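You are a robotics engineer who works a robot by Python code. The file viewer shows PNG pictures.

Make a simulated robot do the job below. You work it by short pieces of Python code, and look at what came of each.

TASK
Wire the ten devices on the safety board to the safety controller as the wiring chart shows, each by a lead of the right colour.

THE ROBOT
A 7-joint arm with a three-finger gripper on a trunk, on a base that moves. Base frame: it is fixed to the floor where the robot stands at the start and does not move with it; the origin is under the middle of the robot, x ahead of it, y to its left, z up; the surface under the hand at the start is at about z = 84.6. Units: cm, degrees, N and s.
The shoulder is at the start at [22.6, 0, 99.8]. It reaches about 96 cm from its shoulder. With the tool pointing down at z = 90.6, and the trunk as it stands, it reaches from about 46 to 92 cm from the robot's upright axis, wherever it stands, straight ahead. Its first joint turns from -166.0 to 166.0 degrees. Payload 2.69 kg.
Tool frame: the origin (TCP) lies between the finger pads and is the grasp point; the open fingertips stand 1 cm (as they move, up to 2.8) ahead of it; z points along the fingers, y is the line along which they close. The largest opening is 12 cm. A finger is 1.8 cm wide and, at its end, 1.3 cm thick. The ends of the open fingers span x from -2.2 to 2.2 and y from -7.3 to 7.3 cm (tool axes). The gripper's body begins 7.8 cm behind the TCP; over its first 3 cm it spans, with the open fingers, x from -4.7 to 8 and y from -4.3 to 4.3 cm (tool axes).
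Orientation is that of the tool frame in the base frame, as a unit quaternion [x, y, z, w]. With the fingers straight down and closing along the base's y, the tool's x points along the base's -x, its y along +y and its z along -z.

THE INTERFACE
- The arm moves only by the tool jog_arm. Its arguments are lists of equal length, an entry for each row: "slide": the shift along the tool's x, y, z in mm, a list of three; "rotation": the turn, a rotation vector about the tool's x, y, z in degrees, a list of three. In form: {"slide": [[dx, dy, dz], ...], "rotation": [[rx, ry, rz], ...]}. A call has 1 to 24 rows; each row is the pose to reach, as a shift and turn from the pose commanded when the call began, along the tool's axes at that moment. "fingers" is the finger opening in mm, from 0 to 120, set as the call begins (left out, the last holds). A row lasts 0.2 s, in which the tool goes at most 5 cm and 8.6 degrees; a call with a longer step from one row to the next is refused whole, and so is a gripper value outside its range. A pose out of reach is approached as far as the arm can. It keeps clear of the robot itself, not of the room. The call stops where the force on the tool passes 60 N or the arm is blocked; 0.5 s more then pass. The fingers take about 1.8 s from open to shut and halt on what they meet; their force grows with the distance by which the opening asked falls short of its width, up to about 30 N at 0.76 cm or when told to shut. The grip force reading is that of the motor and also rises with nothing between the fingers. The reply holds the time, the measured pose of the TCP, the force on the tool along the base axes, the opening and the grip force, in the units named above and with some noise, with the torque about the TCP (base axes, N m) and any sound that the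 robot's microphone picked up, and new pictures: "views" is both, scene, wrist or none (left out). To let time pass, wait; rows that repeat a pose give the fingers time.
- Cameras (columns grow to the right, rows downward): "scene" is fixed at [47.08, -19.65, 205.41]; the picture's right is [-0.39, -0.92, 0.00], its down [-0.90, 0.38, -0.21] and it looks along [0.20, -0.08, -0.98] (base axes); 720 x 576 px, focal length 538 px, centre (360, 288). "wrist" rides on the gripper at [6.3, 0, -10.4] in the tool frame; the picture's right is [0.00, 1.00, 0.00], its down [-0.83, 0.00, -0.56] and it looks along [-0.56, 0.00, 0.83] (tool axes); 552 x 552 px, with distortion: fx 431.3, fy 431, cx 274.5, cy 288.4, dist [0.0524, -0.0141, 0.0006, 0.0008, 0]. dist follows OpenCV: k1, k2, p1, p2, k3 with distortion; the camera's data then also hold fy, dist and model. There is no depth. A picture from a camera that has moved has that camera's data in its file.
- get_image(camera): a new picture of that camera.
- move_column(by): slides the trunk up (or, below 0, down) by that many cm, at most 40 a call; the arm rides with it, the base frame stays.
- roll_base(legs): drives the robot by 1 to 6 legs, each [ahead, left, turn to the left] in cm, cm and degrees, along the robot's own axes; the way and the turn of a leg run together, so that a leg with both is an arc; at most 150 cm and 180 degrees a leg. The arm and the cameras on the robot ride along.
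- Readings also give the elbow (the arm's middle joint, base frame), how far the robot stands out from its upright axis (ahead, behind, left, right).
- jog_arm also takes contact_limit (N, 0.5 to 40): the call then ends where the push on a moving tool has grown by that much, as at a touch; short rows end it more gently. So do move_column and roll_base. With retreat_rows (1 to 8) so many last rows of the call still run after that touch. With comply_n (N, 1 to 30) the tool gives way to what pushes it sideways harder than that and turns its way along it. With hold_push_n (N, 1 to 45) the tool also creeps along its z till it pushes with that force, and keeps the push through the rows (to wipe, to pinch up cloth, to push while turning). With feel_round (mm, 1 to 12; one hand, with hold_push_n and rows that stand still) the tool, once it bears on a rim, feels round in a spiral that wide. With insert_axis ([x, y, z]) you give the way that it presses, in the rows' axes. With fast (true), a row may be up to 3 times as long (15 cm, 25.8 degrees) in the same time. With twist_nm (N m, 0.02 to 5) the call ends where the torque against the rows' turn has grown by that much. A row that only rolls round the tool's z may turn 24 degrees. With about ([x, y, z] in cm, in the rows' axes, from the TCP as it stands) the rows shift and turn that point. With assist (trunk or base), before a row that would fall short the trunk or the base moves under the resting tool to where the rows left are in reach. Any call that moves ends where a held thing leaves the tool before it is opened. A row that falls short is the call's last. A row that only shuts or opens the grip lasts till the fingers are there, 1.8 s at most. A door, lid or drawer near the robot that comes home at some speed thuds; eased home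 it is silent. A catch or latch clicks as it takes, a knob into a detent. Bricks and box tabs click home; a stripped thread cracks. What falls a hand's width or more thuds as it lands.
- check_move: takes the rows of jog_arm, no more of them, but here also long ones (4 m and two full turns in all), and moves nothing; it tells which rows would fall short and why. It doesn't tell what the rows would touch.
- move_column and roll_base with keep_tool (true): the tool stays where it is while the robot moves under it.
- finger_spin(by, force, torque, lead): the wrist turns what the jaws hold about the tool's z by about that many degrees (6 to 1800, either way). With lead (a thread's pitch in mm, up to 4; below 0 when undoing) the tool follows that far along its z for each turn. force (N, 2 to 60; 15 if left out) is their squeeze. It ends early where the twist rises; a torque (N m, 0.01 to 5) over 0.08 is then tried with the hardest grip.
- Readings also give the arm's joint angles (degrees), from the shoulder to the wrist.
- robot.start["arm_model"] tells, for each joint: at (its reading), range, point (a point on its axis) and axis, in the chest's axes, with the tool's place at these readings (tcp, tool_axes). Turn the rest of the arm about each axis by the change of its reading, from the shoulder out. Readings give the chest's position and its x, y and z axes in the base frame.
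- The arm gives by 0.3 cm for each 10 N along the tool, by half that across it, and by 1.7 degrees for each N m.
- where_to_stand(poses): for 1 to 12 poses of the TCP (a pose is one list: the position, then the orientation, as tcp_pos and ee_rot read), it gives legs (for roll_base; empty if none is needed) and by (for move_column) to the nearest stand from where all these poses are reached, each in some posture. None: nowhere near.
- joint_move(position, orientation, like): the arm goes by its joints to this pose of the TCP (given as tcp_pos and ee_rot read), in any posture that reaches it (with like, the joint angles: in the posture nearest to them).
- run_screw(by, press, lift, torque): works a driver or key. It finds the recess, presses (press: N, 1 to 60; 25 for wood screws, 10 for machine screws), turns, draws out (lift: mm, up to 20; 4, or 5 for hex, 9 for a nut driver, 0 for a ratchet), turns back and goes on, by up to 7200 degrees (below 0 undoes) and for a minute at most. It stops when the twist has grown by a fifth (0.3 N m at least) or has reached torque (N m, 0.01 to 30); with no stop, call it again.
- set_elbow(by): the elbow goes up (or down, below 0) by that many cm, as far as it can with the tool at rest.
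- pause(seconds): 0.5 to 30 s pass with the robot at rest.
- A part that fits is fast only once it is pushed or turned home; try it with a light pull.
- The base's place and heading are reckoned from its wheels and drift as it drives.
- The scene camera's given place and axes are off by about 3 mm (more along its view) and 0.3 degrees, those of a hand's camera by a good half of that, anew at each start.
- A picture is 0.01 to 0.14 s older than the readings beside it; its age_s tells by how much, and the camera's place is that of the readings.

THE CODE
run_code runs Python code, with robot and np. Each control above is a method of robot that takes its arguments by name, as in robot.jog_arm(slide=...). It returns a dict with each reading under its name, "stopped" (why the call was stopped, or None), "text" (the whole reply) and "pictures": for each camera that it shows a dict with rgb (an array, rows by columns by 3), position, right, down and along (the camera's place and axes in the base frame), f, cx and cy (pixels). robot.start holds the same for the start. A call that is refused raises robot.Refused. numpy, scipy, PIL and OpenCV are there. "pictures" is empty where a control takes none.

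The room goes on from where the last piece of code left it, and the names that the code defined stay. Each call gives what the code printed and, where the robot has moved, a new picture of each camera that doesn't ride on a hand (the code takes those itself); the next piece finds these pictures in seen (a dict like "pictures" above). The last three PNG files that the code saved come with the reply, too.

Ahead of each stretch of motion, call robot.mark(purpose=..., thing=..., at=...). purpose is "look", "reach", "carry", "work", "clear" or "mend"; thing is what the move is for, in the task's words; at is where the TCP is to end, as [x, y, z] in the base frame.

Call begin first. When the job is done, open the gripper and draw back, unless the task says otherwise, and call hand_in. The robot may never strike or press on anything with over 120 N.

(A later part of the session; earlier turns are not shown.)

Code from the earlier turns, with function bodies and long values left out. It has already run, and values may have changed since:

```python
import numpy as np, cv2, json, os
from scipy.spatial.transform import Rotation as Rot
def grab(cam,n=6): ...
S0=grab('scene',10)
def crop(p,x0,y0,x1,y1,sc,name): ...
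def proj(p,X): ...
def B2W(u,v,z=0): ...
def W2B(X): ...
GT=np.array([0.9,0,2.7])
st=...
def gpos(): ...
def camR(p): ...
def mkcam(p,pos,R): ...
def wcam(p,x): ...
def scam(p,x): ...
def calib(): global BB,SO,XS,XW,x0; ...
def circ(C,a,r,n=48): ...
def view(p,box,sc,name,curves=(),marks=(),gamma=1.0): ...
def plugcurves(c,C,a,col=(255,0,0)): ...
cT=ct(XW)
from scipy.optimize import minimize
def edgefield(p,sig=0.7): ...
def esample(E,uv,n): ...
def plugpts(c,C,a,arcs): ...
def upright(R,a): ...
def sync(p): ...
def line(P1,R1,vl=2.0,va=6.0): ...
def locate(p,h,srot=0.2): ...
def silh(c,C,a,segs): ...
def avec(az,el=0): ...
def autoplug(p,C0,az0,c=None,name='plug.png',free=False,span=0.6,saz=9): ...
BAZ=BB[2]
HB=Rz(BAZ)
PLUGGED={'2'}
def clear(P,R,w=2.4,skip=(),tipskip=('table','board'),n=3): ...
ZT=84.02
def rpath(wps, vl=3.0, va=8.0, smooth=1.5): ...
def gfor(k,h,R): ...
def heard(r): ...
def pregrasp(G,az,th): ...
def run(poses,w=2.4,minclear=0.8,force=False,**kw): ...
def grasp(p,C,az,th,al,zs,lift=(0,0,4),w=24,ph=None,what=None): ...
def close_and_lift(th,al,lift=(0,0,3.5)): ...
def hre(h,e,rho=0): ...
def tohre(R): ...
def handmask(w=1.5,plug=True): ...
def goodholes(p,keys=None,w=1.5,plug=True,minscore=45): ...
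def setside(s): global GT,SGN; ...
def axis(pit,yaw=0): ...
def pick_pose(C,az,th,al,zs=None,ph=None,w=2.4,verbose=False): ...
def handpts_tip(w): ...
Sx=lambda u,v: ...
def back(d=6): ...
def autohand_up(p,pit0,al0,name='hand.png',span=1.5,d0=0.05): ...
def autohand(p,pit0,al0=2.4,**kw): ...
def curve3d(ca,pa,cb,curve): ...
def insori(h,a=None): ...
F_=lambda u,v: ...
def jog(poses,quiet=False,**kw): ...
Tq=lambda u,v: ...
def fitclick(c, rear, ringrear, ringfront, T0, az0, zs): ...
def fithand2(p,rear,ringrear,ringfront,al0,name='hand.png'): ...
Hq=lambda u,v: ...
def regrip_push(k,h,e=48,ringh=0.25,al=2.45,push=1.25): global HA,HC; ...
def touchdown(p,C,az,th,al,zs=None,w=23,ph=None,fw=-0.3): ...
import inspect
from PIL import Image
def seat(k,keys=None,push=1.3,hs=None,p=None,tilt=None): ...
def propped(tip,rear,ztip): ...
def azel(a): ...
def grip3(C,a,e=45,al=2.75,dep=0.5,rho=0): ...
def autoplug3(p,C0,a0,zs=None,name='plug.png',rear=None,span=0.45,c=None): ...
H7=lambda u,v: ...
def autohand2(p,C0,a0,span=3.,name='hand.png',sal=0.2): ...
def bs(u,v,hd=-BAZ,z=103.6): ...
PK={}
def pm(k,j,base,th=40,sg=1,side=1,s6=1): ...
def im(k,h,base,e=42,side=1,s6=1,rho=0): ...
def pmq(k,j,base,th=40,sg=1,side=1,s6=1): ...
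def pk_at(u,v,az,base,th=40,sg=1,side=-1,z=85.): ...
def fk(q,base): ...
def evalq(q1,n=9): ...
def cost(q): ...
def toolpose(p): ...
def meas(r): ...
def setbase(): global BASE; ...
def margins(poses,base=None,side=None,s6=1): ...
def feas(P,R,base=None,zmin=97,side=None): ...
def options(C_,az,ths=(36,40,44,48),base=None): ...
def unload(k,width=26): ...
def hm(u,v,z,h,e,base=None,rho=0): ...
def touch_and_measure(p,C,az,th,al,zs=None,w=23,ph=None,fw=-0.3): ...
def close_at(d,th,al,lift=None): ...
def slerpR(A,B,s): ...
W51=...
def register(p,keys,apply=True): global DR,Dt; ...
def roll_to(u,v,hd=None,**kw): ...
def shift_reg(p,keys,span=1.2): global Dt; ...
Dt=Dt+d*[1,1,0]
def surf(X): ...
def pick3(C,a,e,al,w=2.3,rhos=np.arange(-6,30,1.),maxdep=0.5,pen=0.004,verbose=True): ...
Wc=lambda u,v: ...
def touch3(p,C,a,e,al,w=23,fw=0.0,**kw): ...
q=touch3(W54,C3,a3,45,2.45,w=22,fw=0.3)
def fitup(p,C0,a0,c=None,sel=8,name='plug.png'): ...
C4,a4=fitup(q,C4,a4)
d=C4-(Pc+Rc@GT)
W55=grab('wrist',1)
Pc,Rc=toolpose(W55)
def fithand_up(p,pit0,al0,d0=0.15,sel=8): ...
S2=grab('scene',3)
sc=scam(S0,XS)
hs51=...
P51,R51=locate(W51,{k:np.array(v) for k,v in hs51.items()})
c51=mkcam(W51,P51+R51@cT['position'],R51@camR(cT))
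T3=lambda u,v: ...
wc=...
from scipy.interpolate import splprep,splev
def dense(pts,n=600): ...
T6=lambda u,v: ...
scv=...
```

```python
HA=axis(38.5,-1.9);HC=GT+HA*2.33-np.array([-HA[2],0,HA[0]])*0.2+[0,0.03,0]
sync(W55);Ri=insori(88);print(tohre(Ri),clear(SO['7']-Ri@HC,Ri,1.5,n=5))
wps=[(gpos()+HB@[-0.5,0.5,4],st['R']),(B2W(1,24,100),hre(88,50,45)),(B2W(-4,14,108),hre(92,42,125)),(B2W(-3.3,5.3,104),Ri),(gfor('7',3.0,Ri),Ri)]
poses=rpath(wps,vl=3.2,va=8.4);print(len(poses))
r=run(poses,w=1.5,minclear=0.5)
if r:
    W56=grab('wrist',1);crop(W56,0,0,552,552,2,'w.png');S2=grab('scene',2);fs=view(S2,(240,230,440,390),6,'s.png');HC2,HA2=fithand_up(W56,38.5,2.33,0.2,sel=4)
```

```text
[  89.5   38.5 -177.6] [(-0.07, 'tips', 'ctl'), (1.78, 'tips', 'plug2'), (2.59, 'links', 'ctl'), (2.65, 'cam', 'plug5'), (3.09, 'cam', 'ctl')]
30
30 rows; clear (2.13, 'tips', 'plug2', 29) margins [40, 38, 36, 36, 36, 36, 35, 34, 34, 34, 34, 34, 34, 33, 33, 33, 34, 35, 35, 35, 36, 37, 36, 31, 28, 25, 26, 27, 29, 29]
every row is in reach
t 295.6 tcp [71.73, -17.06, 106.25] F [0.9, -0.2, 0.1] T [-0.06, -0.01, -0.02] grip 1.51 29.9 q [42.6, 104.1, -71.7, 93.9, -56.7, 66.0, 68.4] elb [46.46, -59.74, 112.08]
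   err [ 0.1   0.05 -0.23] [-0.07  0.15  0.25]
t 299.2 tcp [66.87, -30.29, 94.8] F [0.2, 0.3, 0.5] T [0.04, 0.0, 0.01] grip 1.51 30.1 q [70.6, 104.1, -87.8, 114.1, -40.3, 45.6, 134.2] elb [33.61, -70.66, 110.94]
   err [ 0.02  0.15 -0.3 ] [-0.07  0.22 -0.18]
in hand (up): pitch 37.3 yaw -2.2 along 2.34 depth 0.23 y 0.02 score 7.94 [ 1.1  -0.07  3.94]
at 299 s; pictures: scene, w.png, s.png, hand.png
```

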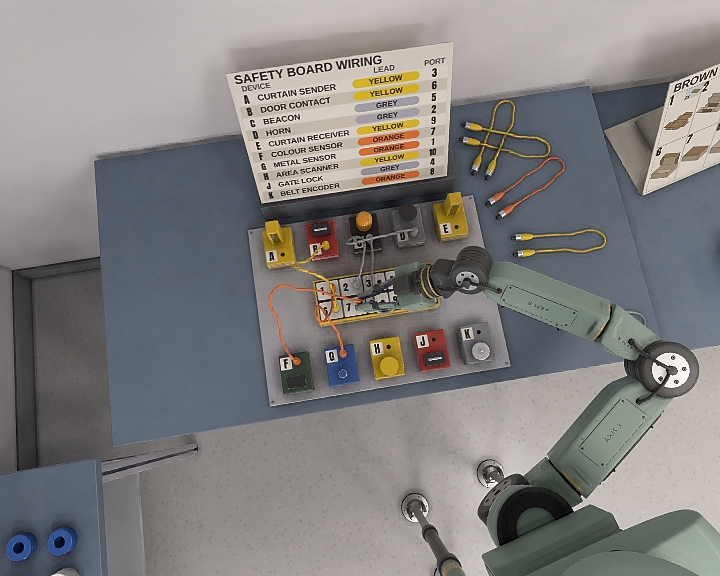

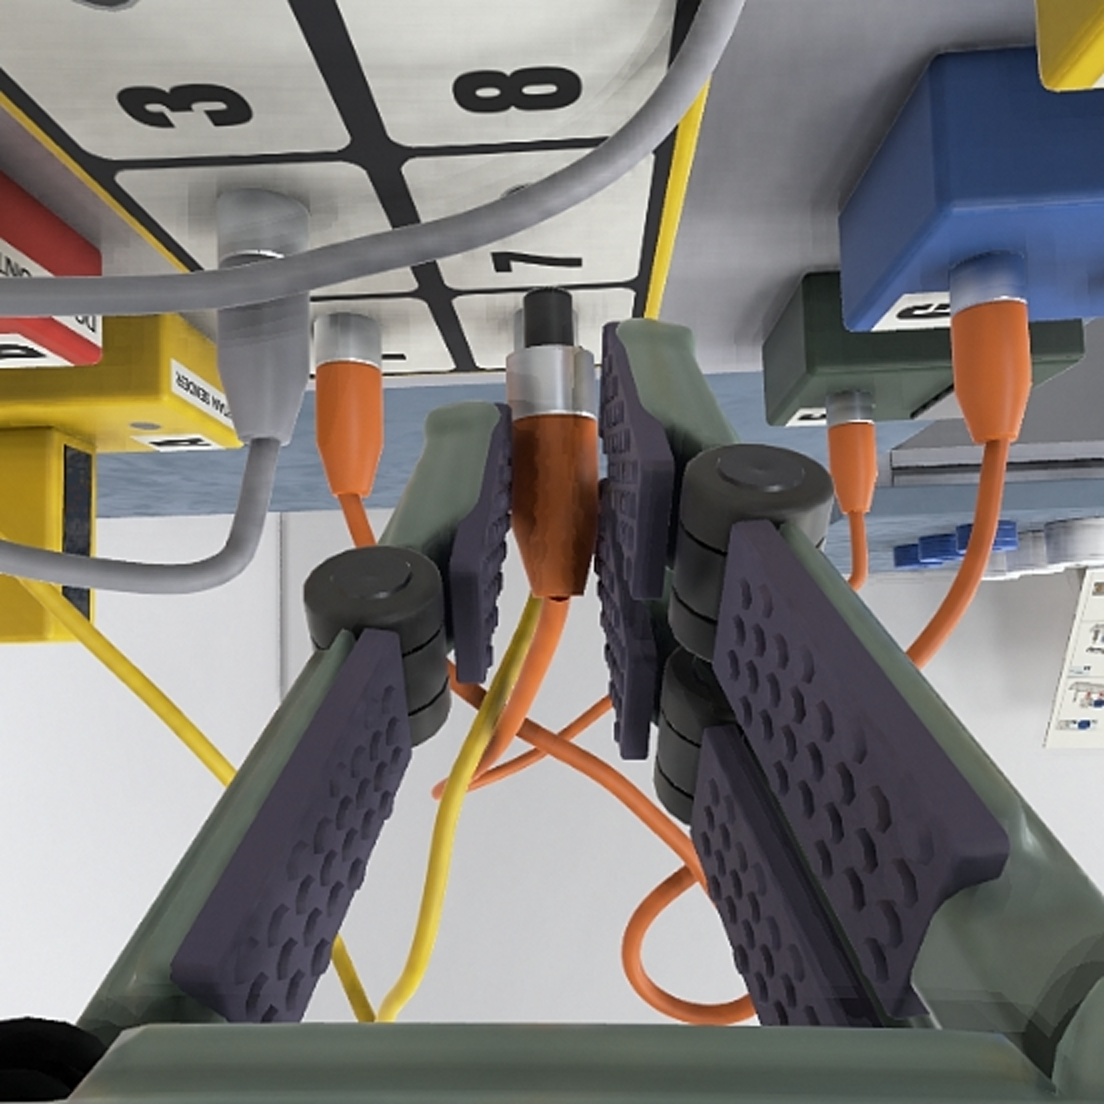

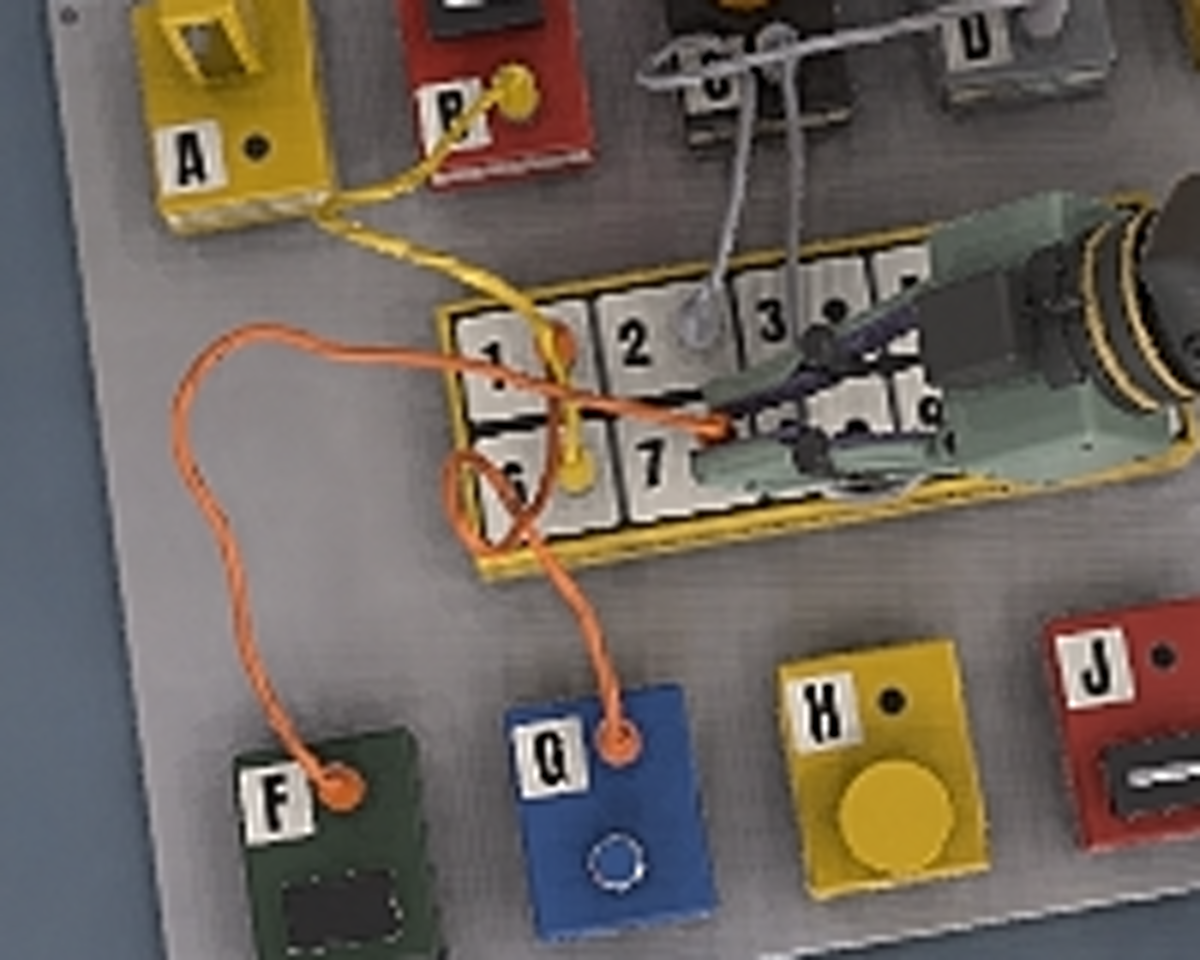

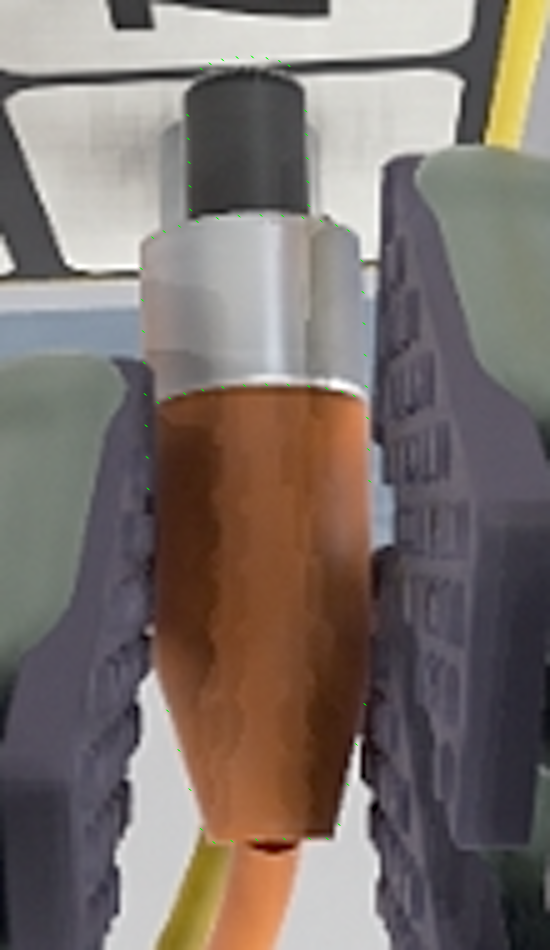

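```python
def locate_plugs(p,keys,name='loc.png',srot=0.2,box=(0,0,552,300),sc_=2.4):
    P0,R0=toolpose(p);E=edgefield(p);dn=np.array([0,0,-1.])
    def cam(x):
        R=Rot.from_rotvec(np.radians(x[3:])).as_matrix()@R0;P=P0+x[:3];return P,R,mkcam(p,P+R@cT['position'],R@camR(cT))
    def pts(x):
        c=cam(x)[2];U=[];N=[]
        for k in keys:
            u1,n1=silh(c,SO[k],dn,[(-2.7,.745,-0.1,.745,10),(-3.9,.46,-3.0,.69,4)]);u2,n2=plugpts(c,SO[k],dn,[(-1.1,.745,-60,60,10),(-4,.43,-60,60,4)]);U+=[u1,u2];N+=[n1,n2]
        return np.vstack(U),np.vstack(N)
    cost=lambda x:-esample(E,*pts(x)).mean()+0.03*np.sum((x[3:]/srot)**2)+0.03*(x[2]/0.2)**2
    g=np.arange(-.5,.51,.07);cand=sorted([(cost(np.array([i,j,z,0,0,0])),i,j,z) for i in g for j in g for z in (-.15,-.075,0,.075,.15)])[:4]
    s=min([minimize(cost,[i,j,z,0,0,0],method='Nelder-Mead',options=dict(xatol=2e-3,fatol=1e-3,maxfev=1500,initial_simplex=np.array([i,j,z,0,0,0])+np.vstack([np.zeros(6),np.diag([.04,.04,.04,.15,.15,.15])]))) for _,i,j,z in cand],key=lambda s:s.fun)
    print('shift',s.x,'score %.2f'%-s.fun);P,R,c=cam(s.x)
    view(p,box,sc_,name,curves=[(np.vstack([q,q+.3]),(0,255,0)) for q in pts(s.x)[0]]+[(proj(c,circ(SO[k],dn,.46)),(255,0,0)) for k in SO if k not in PLUGGED and (SO[k]-c['position'])@c['along']>3]);return P,R
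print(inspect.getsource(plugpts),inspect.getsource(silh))
Pl,Rl=locate_plugs(W56,['2','1','G','F'])
print(Pl+Rl@HC2-SO['7'],Rl@HA2)
```

```text
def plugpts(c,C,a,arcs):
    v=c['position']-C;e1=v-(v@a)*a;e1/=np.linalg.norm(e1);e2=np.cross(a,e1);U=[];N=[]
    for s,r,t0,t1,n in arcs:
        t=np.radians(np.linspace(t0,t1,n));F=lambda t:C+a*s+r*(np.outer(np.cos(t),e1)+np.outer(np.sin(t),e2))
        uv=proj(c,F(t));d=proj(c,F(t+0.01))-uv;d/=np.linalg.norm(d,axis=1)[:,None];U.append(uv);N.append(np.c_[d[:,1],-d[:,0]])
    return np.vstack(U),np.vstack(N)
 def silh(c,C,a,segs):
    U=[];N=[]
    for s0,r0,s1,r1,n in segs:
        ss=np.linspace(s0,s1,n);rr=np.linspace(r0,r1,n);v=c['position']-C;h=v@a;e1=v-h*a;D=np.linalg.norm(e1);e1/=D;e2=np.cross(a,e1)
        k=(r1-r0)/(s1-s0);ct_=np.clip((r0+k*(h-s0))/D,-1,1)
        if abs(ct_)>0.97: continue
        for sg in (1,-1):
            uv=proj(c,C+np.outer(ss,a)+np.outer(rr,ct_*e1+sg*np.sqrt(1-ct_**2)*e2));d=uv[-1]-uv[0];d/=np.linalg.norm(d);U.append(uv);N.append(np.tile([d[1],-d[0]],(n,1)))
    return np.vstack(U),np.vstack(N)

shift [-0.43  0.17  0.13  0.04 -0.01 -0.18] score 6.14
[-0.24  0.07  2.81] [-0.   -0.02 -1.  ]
at 299 s; pictures: loc.png
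```

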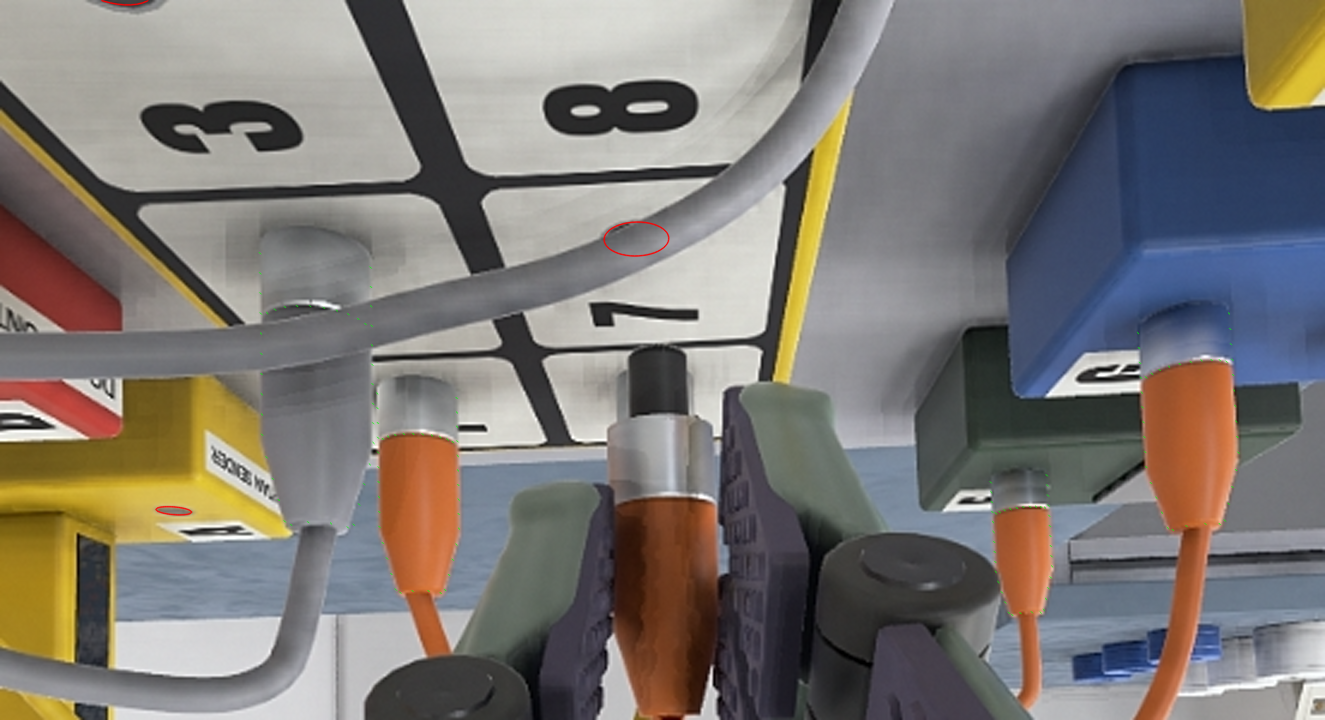

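```python
HA=axis(36.5,-2.1);HC=GT+HA*2.33-np.array([-HA[2],0,HA[0]])*0.22+[0,0.02,0]
def align_from(Pl,Rl,k,h=1.5):
    st['P'],st['R']=Pl,Rl;Ri=upright(Rl,HA);print('now: ring - hole',Pl+Rl@HC-SO[k])
    robot.mark(purpose='work',thing='push the plug into socket '+k,at=[float(v) for v in np.round(SO[k]-Ri@HC,1)])
    return jog(line(SO[k]+[0,0,h]-Ri@HC,Ri))
src=inspect.getsource(seat).replace('tilt<10','tilt<13');exec(src)
r=align_from(Pl,Rl,'7')
W57=grab('wrist',1);Pl,Rl=locate_plugs(W57,['2','1','G','F']);print(Pl+Rl@HC-SO['7'],Rl@HA)
```

```text
now: ring - hole [-0.25  0.05  2.83]
t 300.3 tcp [67.21, -30.56, 93.56] F [-0.2, 0.1, 0.0] T [-0.01, -0.05, 0.03] grip 1.51 29.8 q [71.0, 101.4, -89.1, 114.2, -40.9, 44.4, 132.1] elb [33.96, -70.93, 109.31]
   err [ 0.38 -0.11  0.05] [-0.07 -0.25  0.31]
shift [-0.38  0.13  0.09  0.02 -0.08 -0.24] score 6.20
[ 0.1  -0.08  1.59] [ 0. -0. -1.]
at 300 s; pictures: scene, loc.png
```

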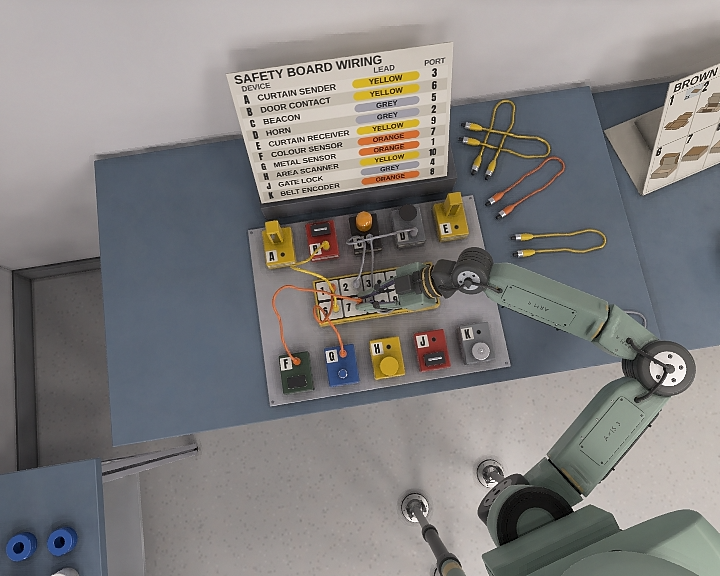

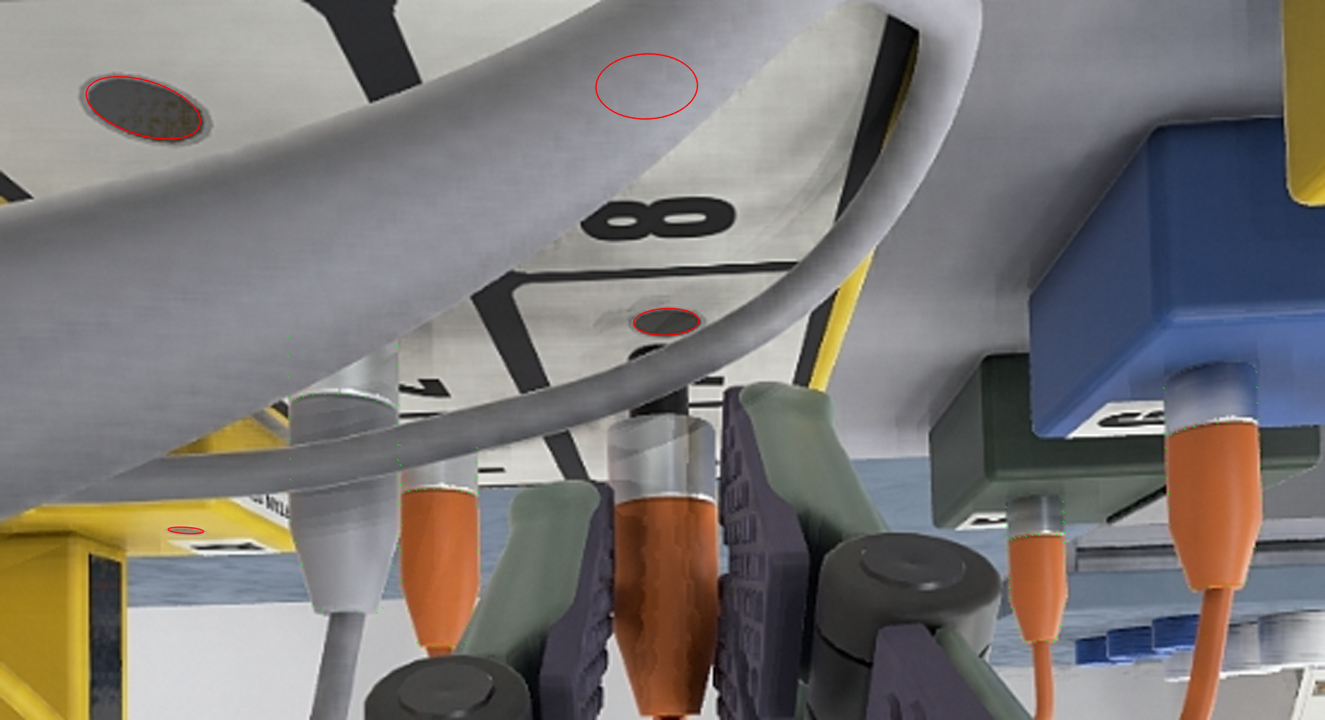

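```python
st['P'],st['R']=Pl,Rl
p=seat('7',hs={},p=W57);print(heard(st['last']))
view(p,(100,60,460,330),3,'w.png');S2=grab('scene',3);fs=view(S2,(240,200,480,400),5,'s.png')
```

```text
ring - hole [ 0.1  -0.08  1.59]
t 302.3 tcp [67.07, -30.52, 92.69] F [-0.4, -0.3, 3.4] T [0.09, 0.0, 0.0] grip 1.51 30.3 q [71.1, 100.8, -90.0, 114.7, -41.5, 43.4, 131.6] elb [33.98, -71.2, 108.83]
   err [ 0.26 -0.08  0.08] [ 0.21 -0.14  0.32]
finger gap -0.14, tilt 13 -> 0.34
t 304.9 tcp [67.14, -30.39, 92.41] F [-2.2, -0.7, 25.3] T [0.52, -0.14, 0.01] grip 1.51 30.0 q [66.7, 110.7, -91.6, 113.2, -43.5, 46.3, 138.3] elb [35.35, -68.2, 114.61]
   extra {'heard': 'snap'} 
   err [ 0.26 -0.21  1.12] [ 1.37 -0.7   0.11]
snap
at 305 s; pictures: scene, w.png, s.png
```

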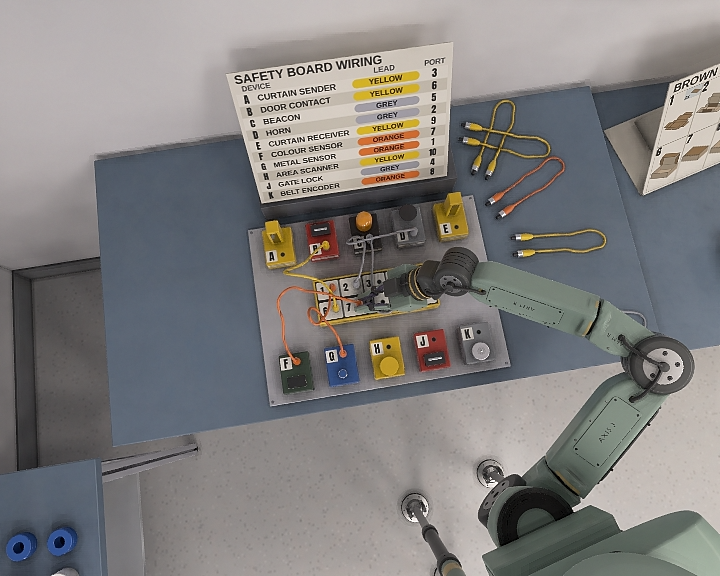

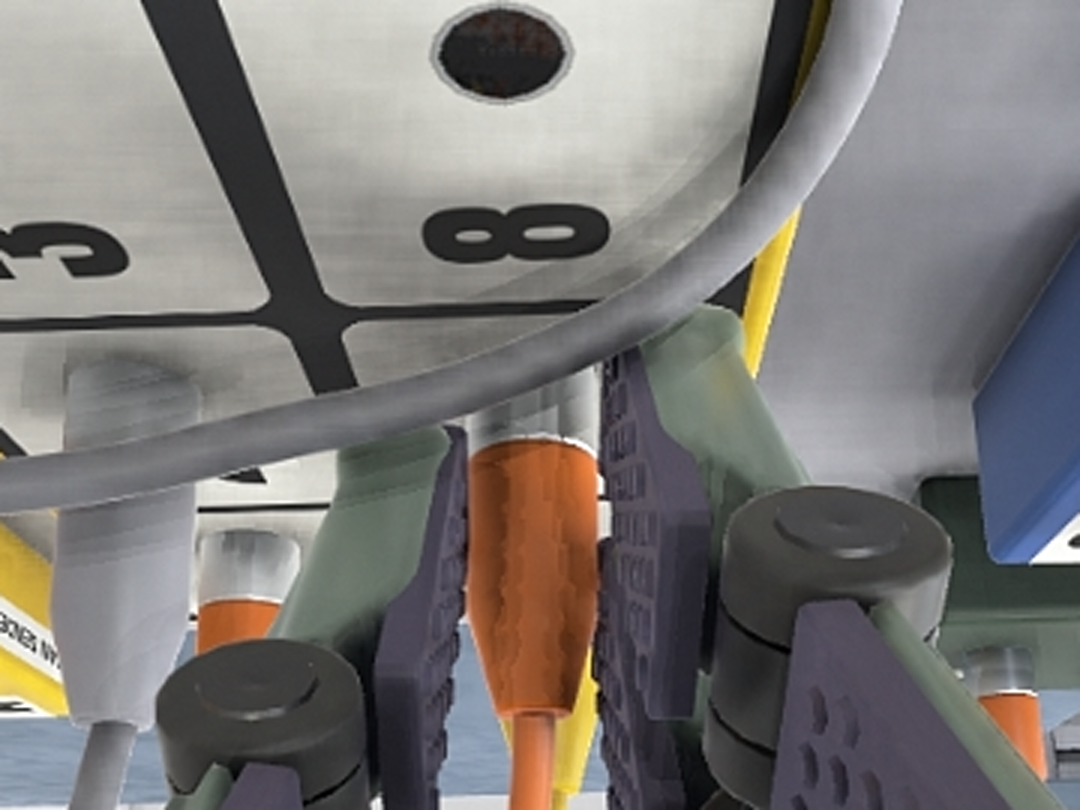

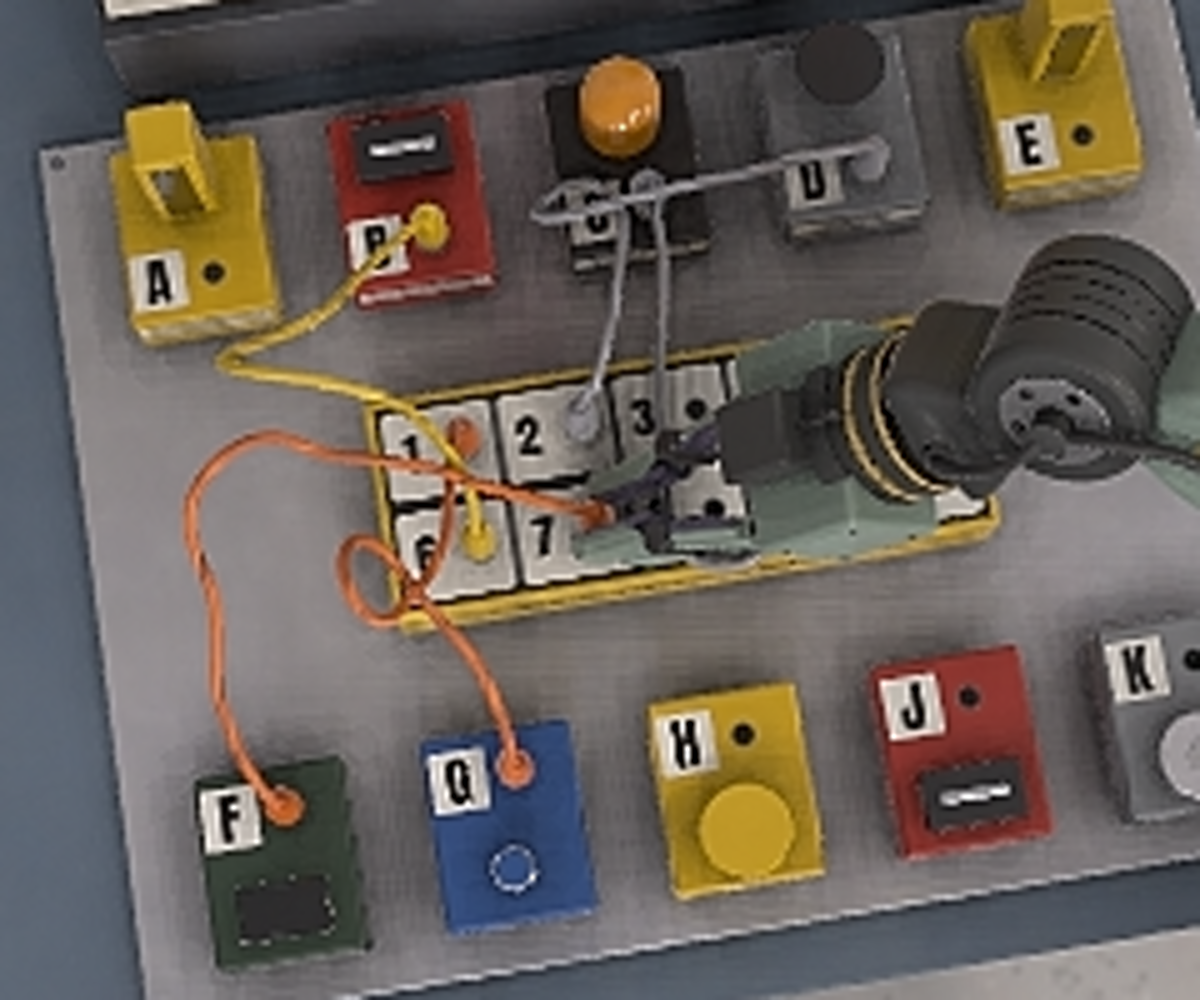

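```python
Dt=Dt+np.array([-0.3,0.1,0]);st['P']=st['P']
unload('7',width=24);setbase()
S=grab('scene',4)
sc=scam(S0,XS);view(S,(495,220,615,270),8,'s.png',plugcurves(sc,PK['y4',1][0],avec(PK['y4',1][1]))+plugcurves(sc,PK['y4',0][0],avec(PK['y4',0][1])))
setside(1);C_,az=PK['y4',1];th=42;G,R=pick_pose(C_,az,th,2.55,ZT,verbose=True)
Rv=pick_pose(C_,az,33,2.6,ZT,ph=8)[1];print(feas(G-R@GT,R))
poses=rpath([back(7),(B2W(-1,-12,102),slerpR(st['R'],Rv,.3)),(B2W(3,-30,99),slerpR(st['R'],Rv,.9)),(G+[0,0,6.5]-2*avec(az),Rv)],vl=3.6)
robot.mark(purpose='reach',thing='yellow lead, first plug (for curtain sender A)',at=[float(v) for v in np.round(G-R@GT,1)])
r=run(poses,w=2.4,minclear=0.3)
if r:
    W58=grab('wrist',1);crop(W58,0,0,552,552,1.5,'w.png');Cb,azb=autoplug(W58,C_,az,free=True,span=0.9)
```

```text
t 305.5 tcp [67.16, -30.38, 92.44] F [2.2, 1.0, 4.2] T [0.16, -0.16, 0.02] grip 1.51 29.4 q [66.5, 111.4, -91.5, 113.1, -43.4, 46.8, 138.7] elb [35.46, -67.89, 115.23]
   err [-0.02 -0.1   0.08] [ 0.65 -0.28 -0.03]
base [-69.21 -22.11   0.  ] 13.97868439433738
roll 15.0 depth 0.17
20
16 rows; clear (0.55, 'tips', 'plug7', 0) margins [24, 24, 26, 27, 27, 28, 26, 25, 23, 21, 19, 17, 17, 17, 18, 18]
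every row is in reach
t 310.2 tcp [63.59, -72.14, 93.85] F [0.4, -0.2, 0.0] T [0.03, 0.02, 0.0] grip 2.39 0.1 q [79.9, 101.9, -89.5, 64.5, -45.8, 99.5, 101.1] elb [28.68, -72.51, 109.13]
   err [-0.23  0.15  0.04] [-0.13  0.54  0.24]
free fit [ 0.49 -0.21  4.27  1.04 -0.04] score 8.50
plug ring front [ 65.17 -66.21  84.76] [  4.65 -33.28  84.76] az 75.4 shift [ 0.46 -0.21  4.35] score 8.45
at 310 s; pictures: scene, s.png, w.png, plug.png
```

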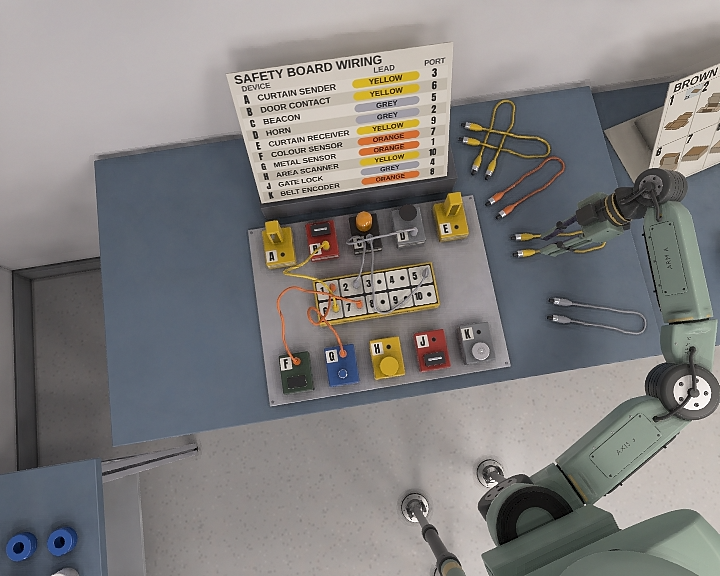

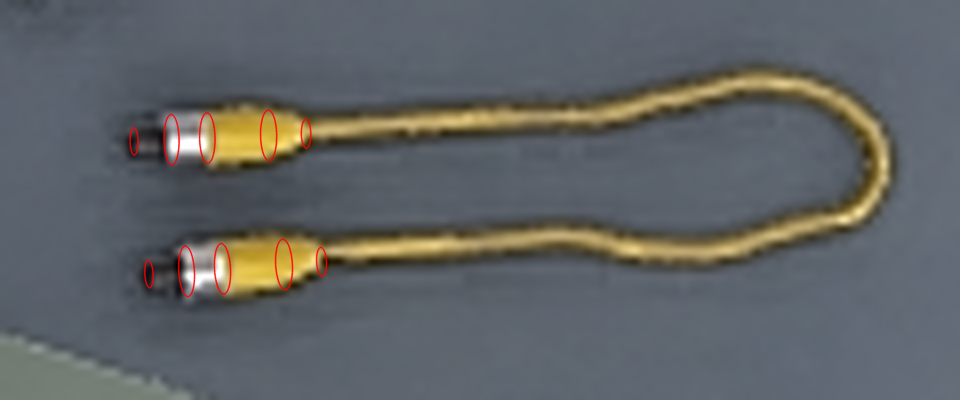

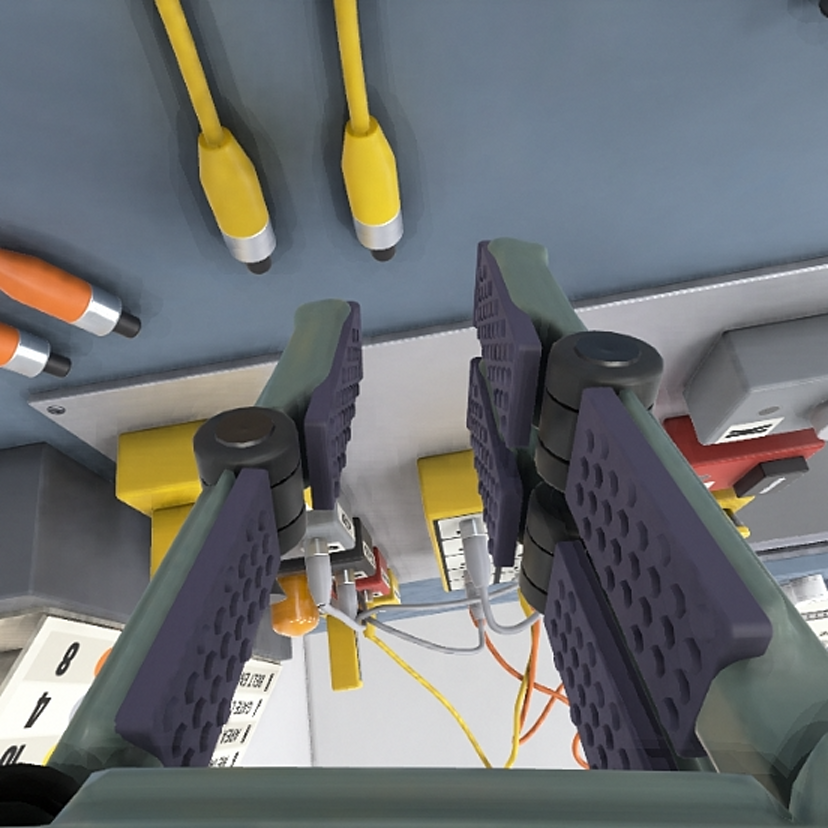

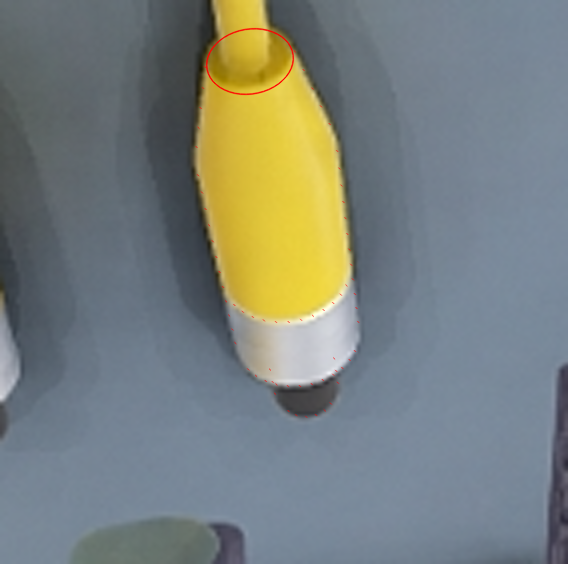

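```python
q,C3,az3,alm=touch_and_measure(W58,Cb,azb,41,2.52,ZT)
Pc,Rc=toolpose(q);ok=abs(az3-azb)<3 and 2.45<alm<3.0 and abs((C3-Pc-Rc@GT)@Rc[:,1])<0.3
if ok:
    robot.mark(purpose='carry',thing='yellow lead, first plug to curtain sender A',at=[float(v) for v in np.round(SO['A']+[0,0,4],1)])
    W59,HC,HA=close_at(max(0,alm-2.76)*avec(az3),41,min(alm,2.76)-0.12)
```

```text
roll 15.0 depth 0.18
clear (3.22, 'links', 'table', 4) margin 17
every row is in reach
t 311.5 tcp [65.04, -70.49, 87.49] F [0.0, 0.9, 0.7] T [0.02, 0.0, 0.0] grip 2.22 0.2 q [73.9, 94.0, -92.4, 56.3, -43.7, 103.2, 97.9] elb [32.22, -72.14, 104.35]
   err [-0.11 -0.04  0.03] [-0.   -0.3  -0.33]
t 313.4 tcp [64.99, -70.37, 87.13] F [-0.1, -0.1, 1.4] T [0.0, -0.02, 0.0] grip 2.22 0.0 q [74.0, 93.8, -92.5, 56.4, -43.9, 102.9, 97.7] elb [32.3, -72.49, 104.01]
   extra {'stopped in row 7': "the force on the tool changed by as much as was asked; the commanded pose now lies on the row's line, as far along as the tool got"} 
   err [-0.16  0.08  0.47] [-0.   -0.3  -0.33]
grip point - plan [ 0.22 -0.1   0.08] [0.   0.   0.08]
free fit [ 0.13 -0.14 -0.57  1.4  -0.  ] score 6.22
plug ring front [ 65.35 -66.12  84.76] [  4.8  -33.14  84.76] az 75.0 shift [ 0.14 -0.14 -0.42] score 5.97
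along 2.70 lat 0.07 dyaw -0.4
t 314.2 tcp [64.96, -70.37, 87.18] F [-1.2, 0.6, 2.3] T [0.0, 0.07, 0.0] grip 1.5 29.7 q [74.0, 93.8, -92.5, 56.3, -43.9, 103.0, 97.8] elb [32.21, -72.26, 104.07]
   extra {'mean force': [-0.35, -0.01, 0.86]} 
   err [-0.19  0.08 -0.01] [-0.06 -0.1  -0.15]
in hand: pitch 40.5 yaw -0.4 along 2.60 depth 0.09 y 0.02 score 7.10 [-1.14  0.    4.32]
at 314 s; pictures: scene, touch.png, plug.png, hand.png
```

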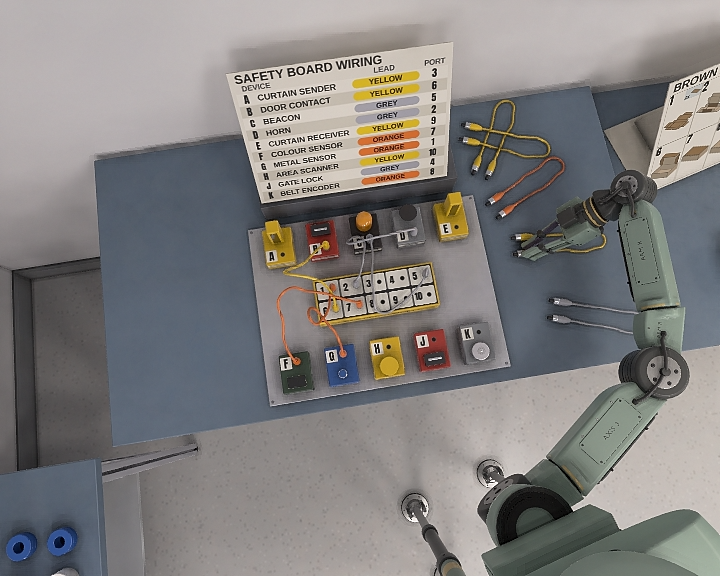

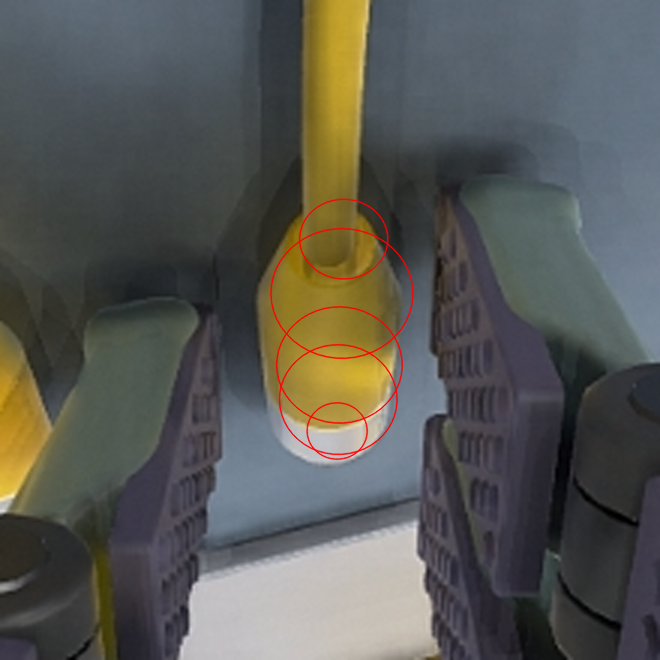

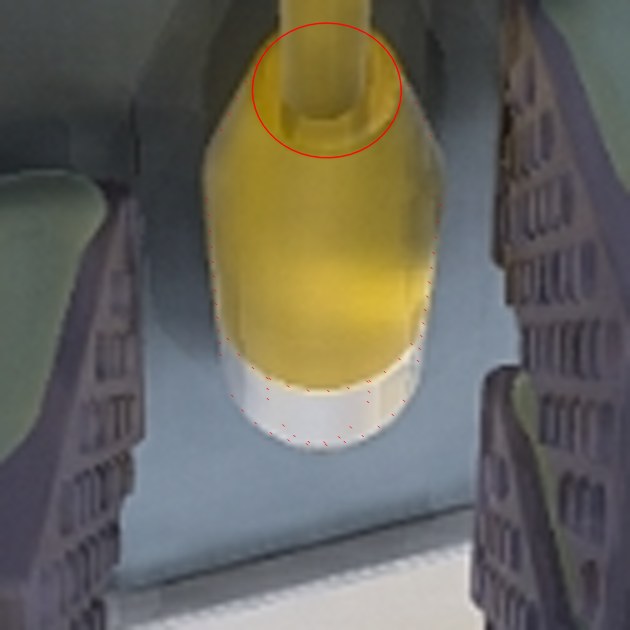

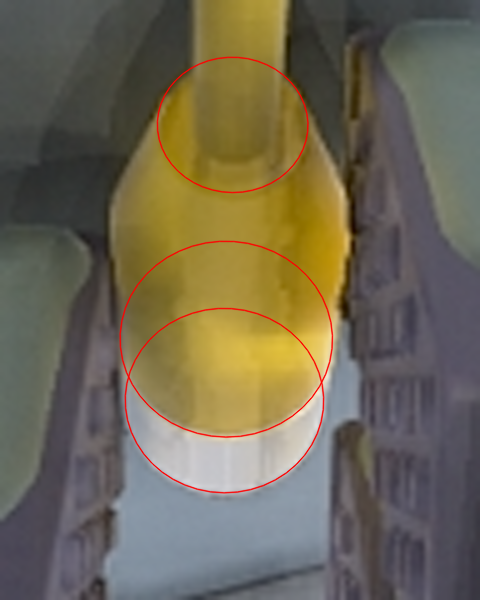

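```python
print(tohre(st['R']));Ri=insori(58)
wps=[(gpos()+[0,0,4],st['R']),(B2W(3.5,-35,100),hre(95,48,140)),(B2W(1,-35,113),hre(72,44,65)),(B2W(-3,-33,127),Ri)]
poses=rpath(wps,vl=3.0,va=8.4)
r=run(poses,w=1.5)
if r:
    W60=grab('wrist',1);crop(W60,0,0,552,552,2,'w.png');S2=grab('scene',1);fs=view(S2,(480,190,680,330),6,'s.png')
```

```text
[ 105.7   46.8 -157.8]
24 rows; clear (4.22, 'links', 'table', 0) margins [17, 15, 15, 15, 15, 14, 14, 14, 14, 15, 15, 16, 16, 17, 17, 17, 17, 17, 16, 16, 16, 15, 15, 15]
every row is in reach
t 319.5 tcp [55.94, -66.44, 127.96] F [0.3, 0.0, -0.7] T [0.0, 0.02, 0.03] grip 1.5 30.1 q [86.8, 104.7, -36.6, 72.1, -52.3, 104.6, -28.0] elb [22.68, -72.46, 113.86]
   err [-0.25  0.1  -0.11] [-0.14  0.04 -0.23]
at 321 s; pictures: scene, w.png, s.png
```

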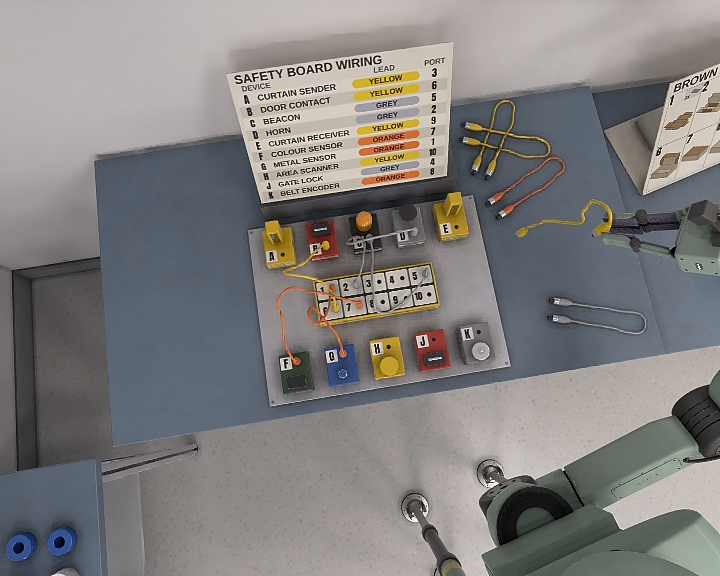

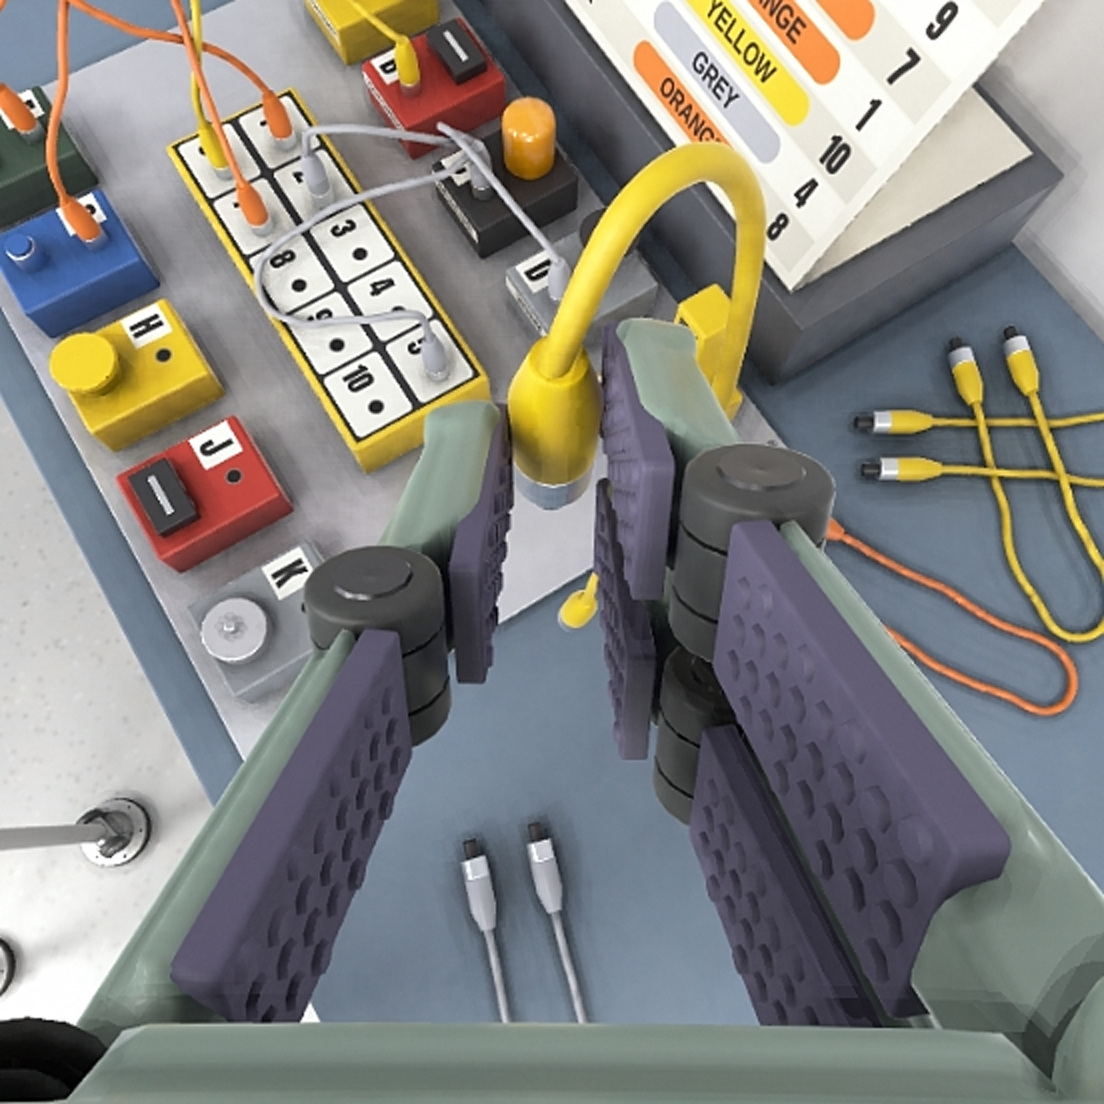

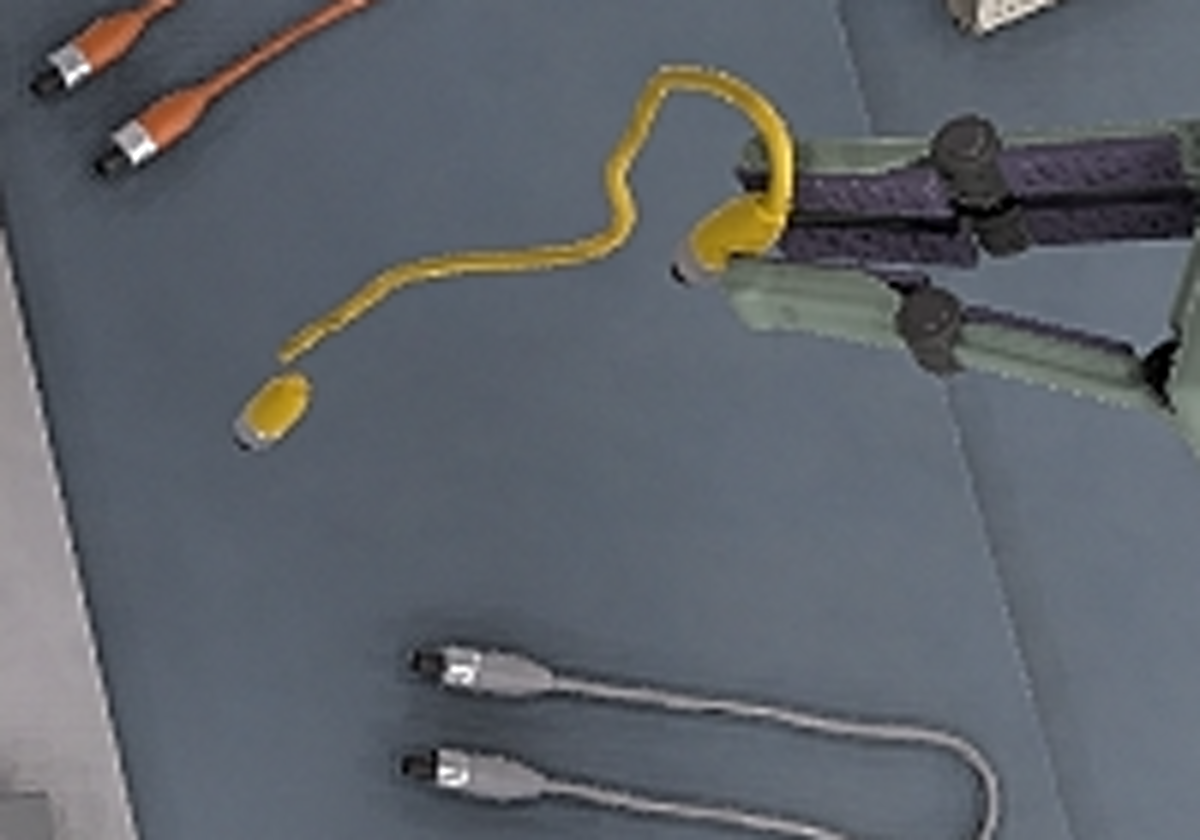

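```python
ims=[]
for i in range(4):
    S2=grab('scene',1);ims.append(cv2.resize(S2['rgb'][205:250,505:550],None,fx=8,fy=8,interpolation=cv2.INTER_CUBIC))
Wq=grab('wrist',1)
ims2=[cv2.resize(p_['rgb'][275:335,260:320],None,fx=6,fy=6,interpolation=cv2.INTER_CUBIC) for p_ in (W60,Wq)]
Image.fromarray(np.clip(np.vstack([np.hstack(ims[:3]),np.hstack(ims[3:]+ims2)]),0,255).astype(np.uint8)).save('s.png')
```

```text
at 326 s; pictures: s.png
```

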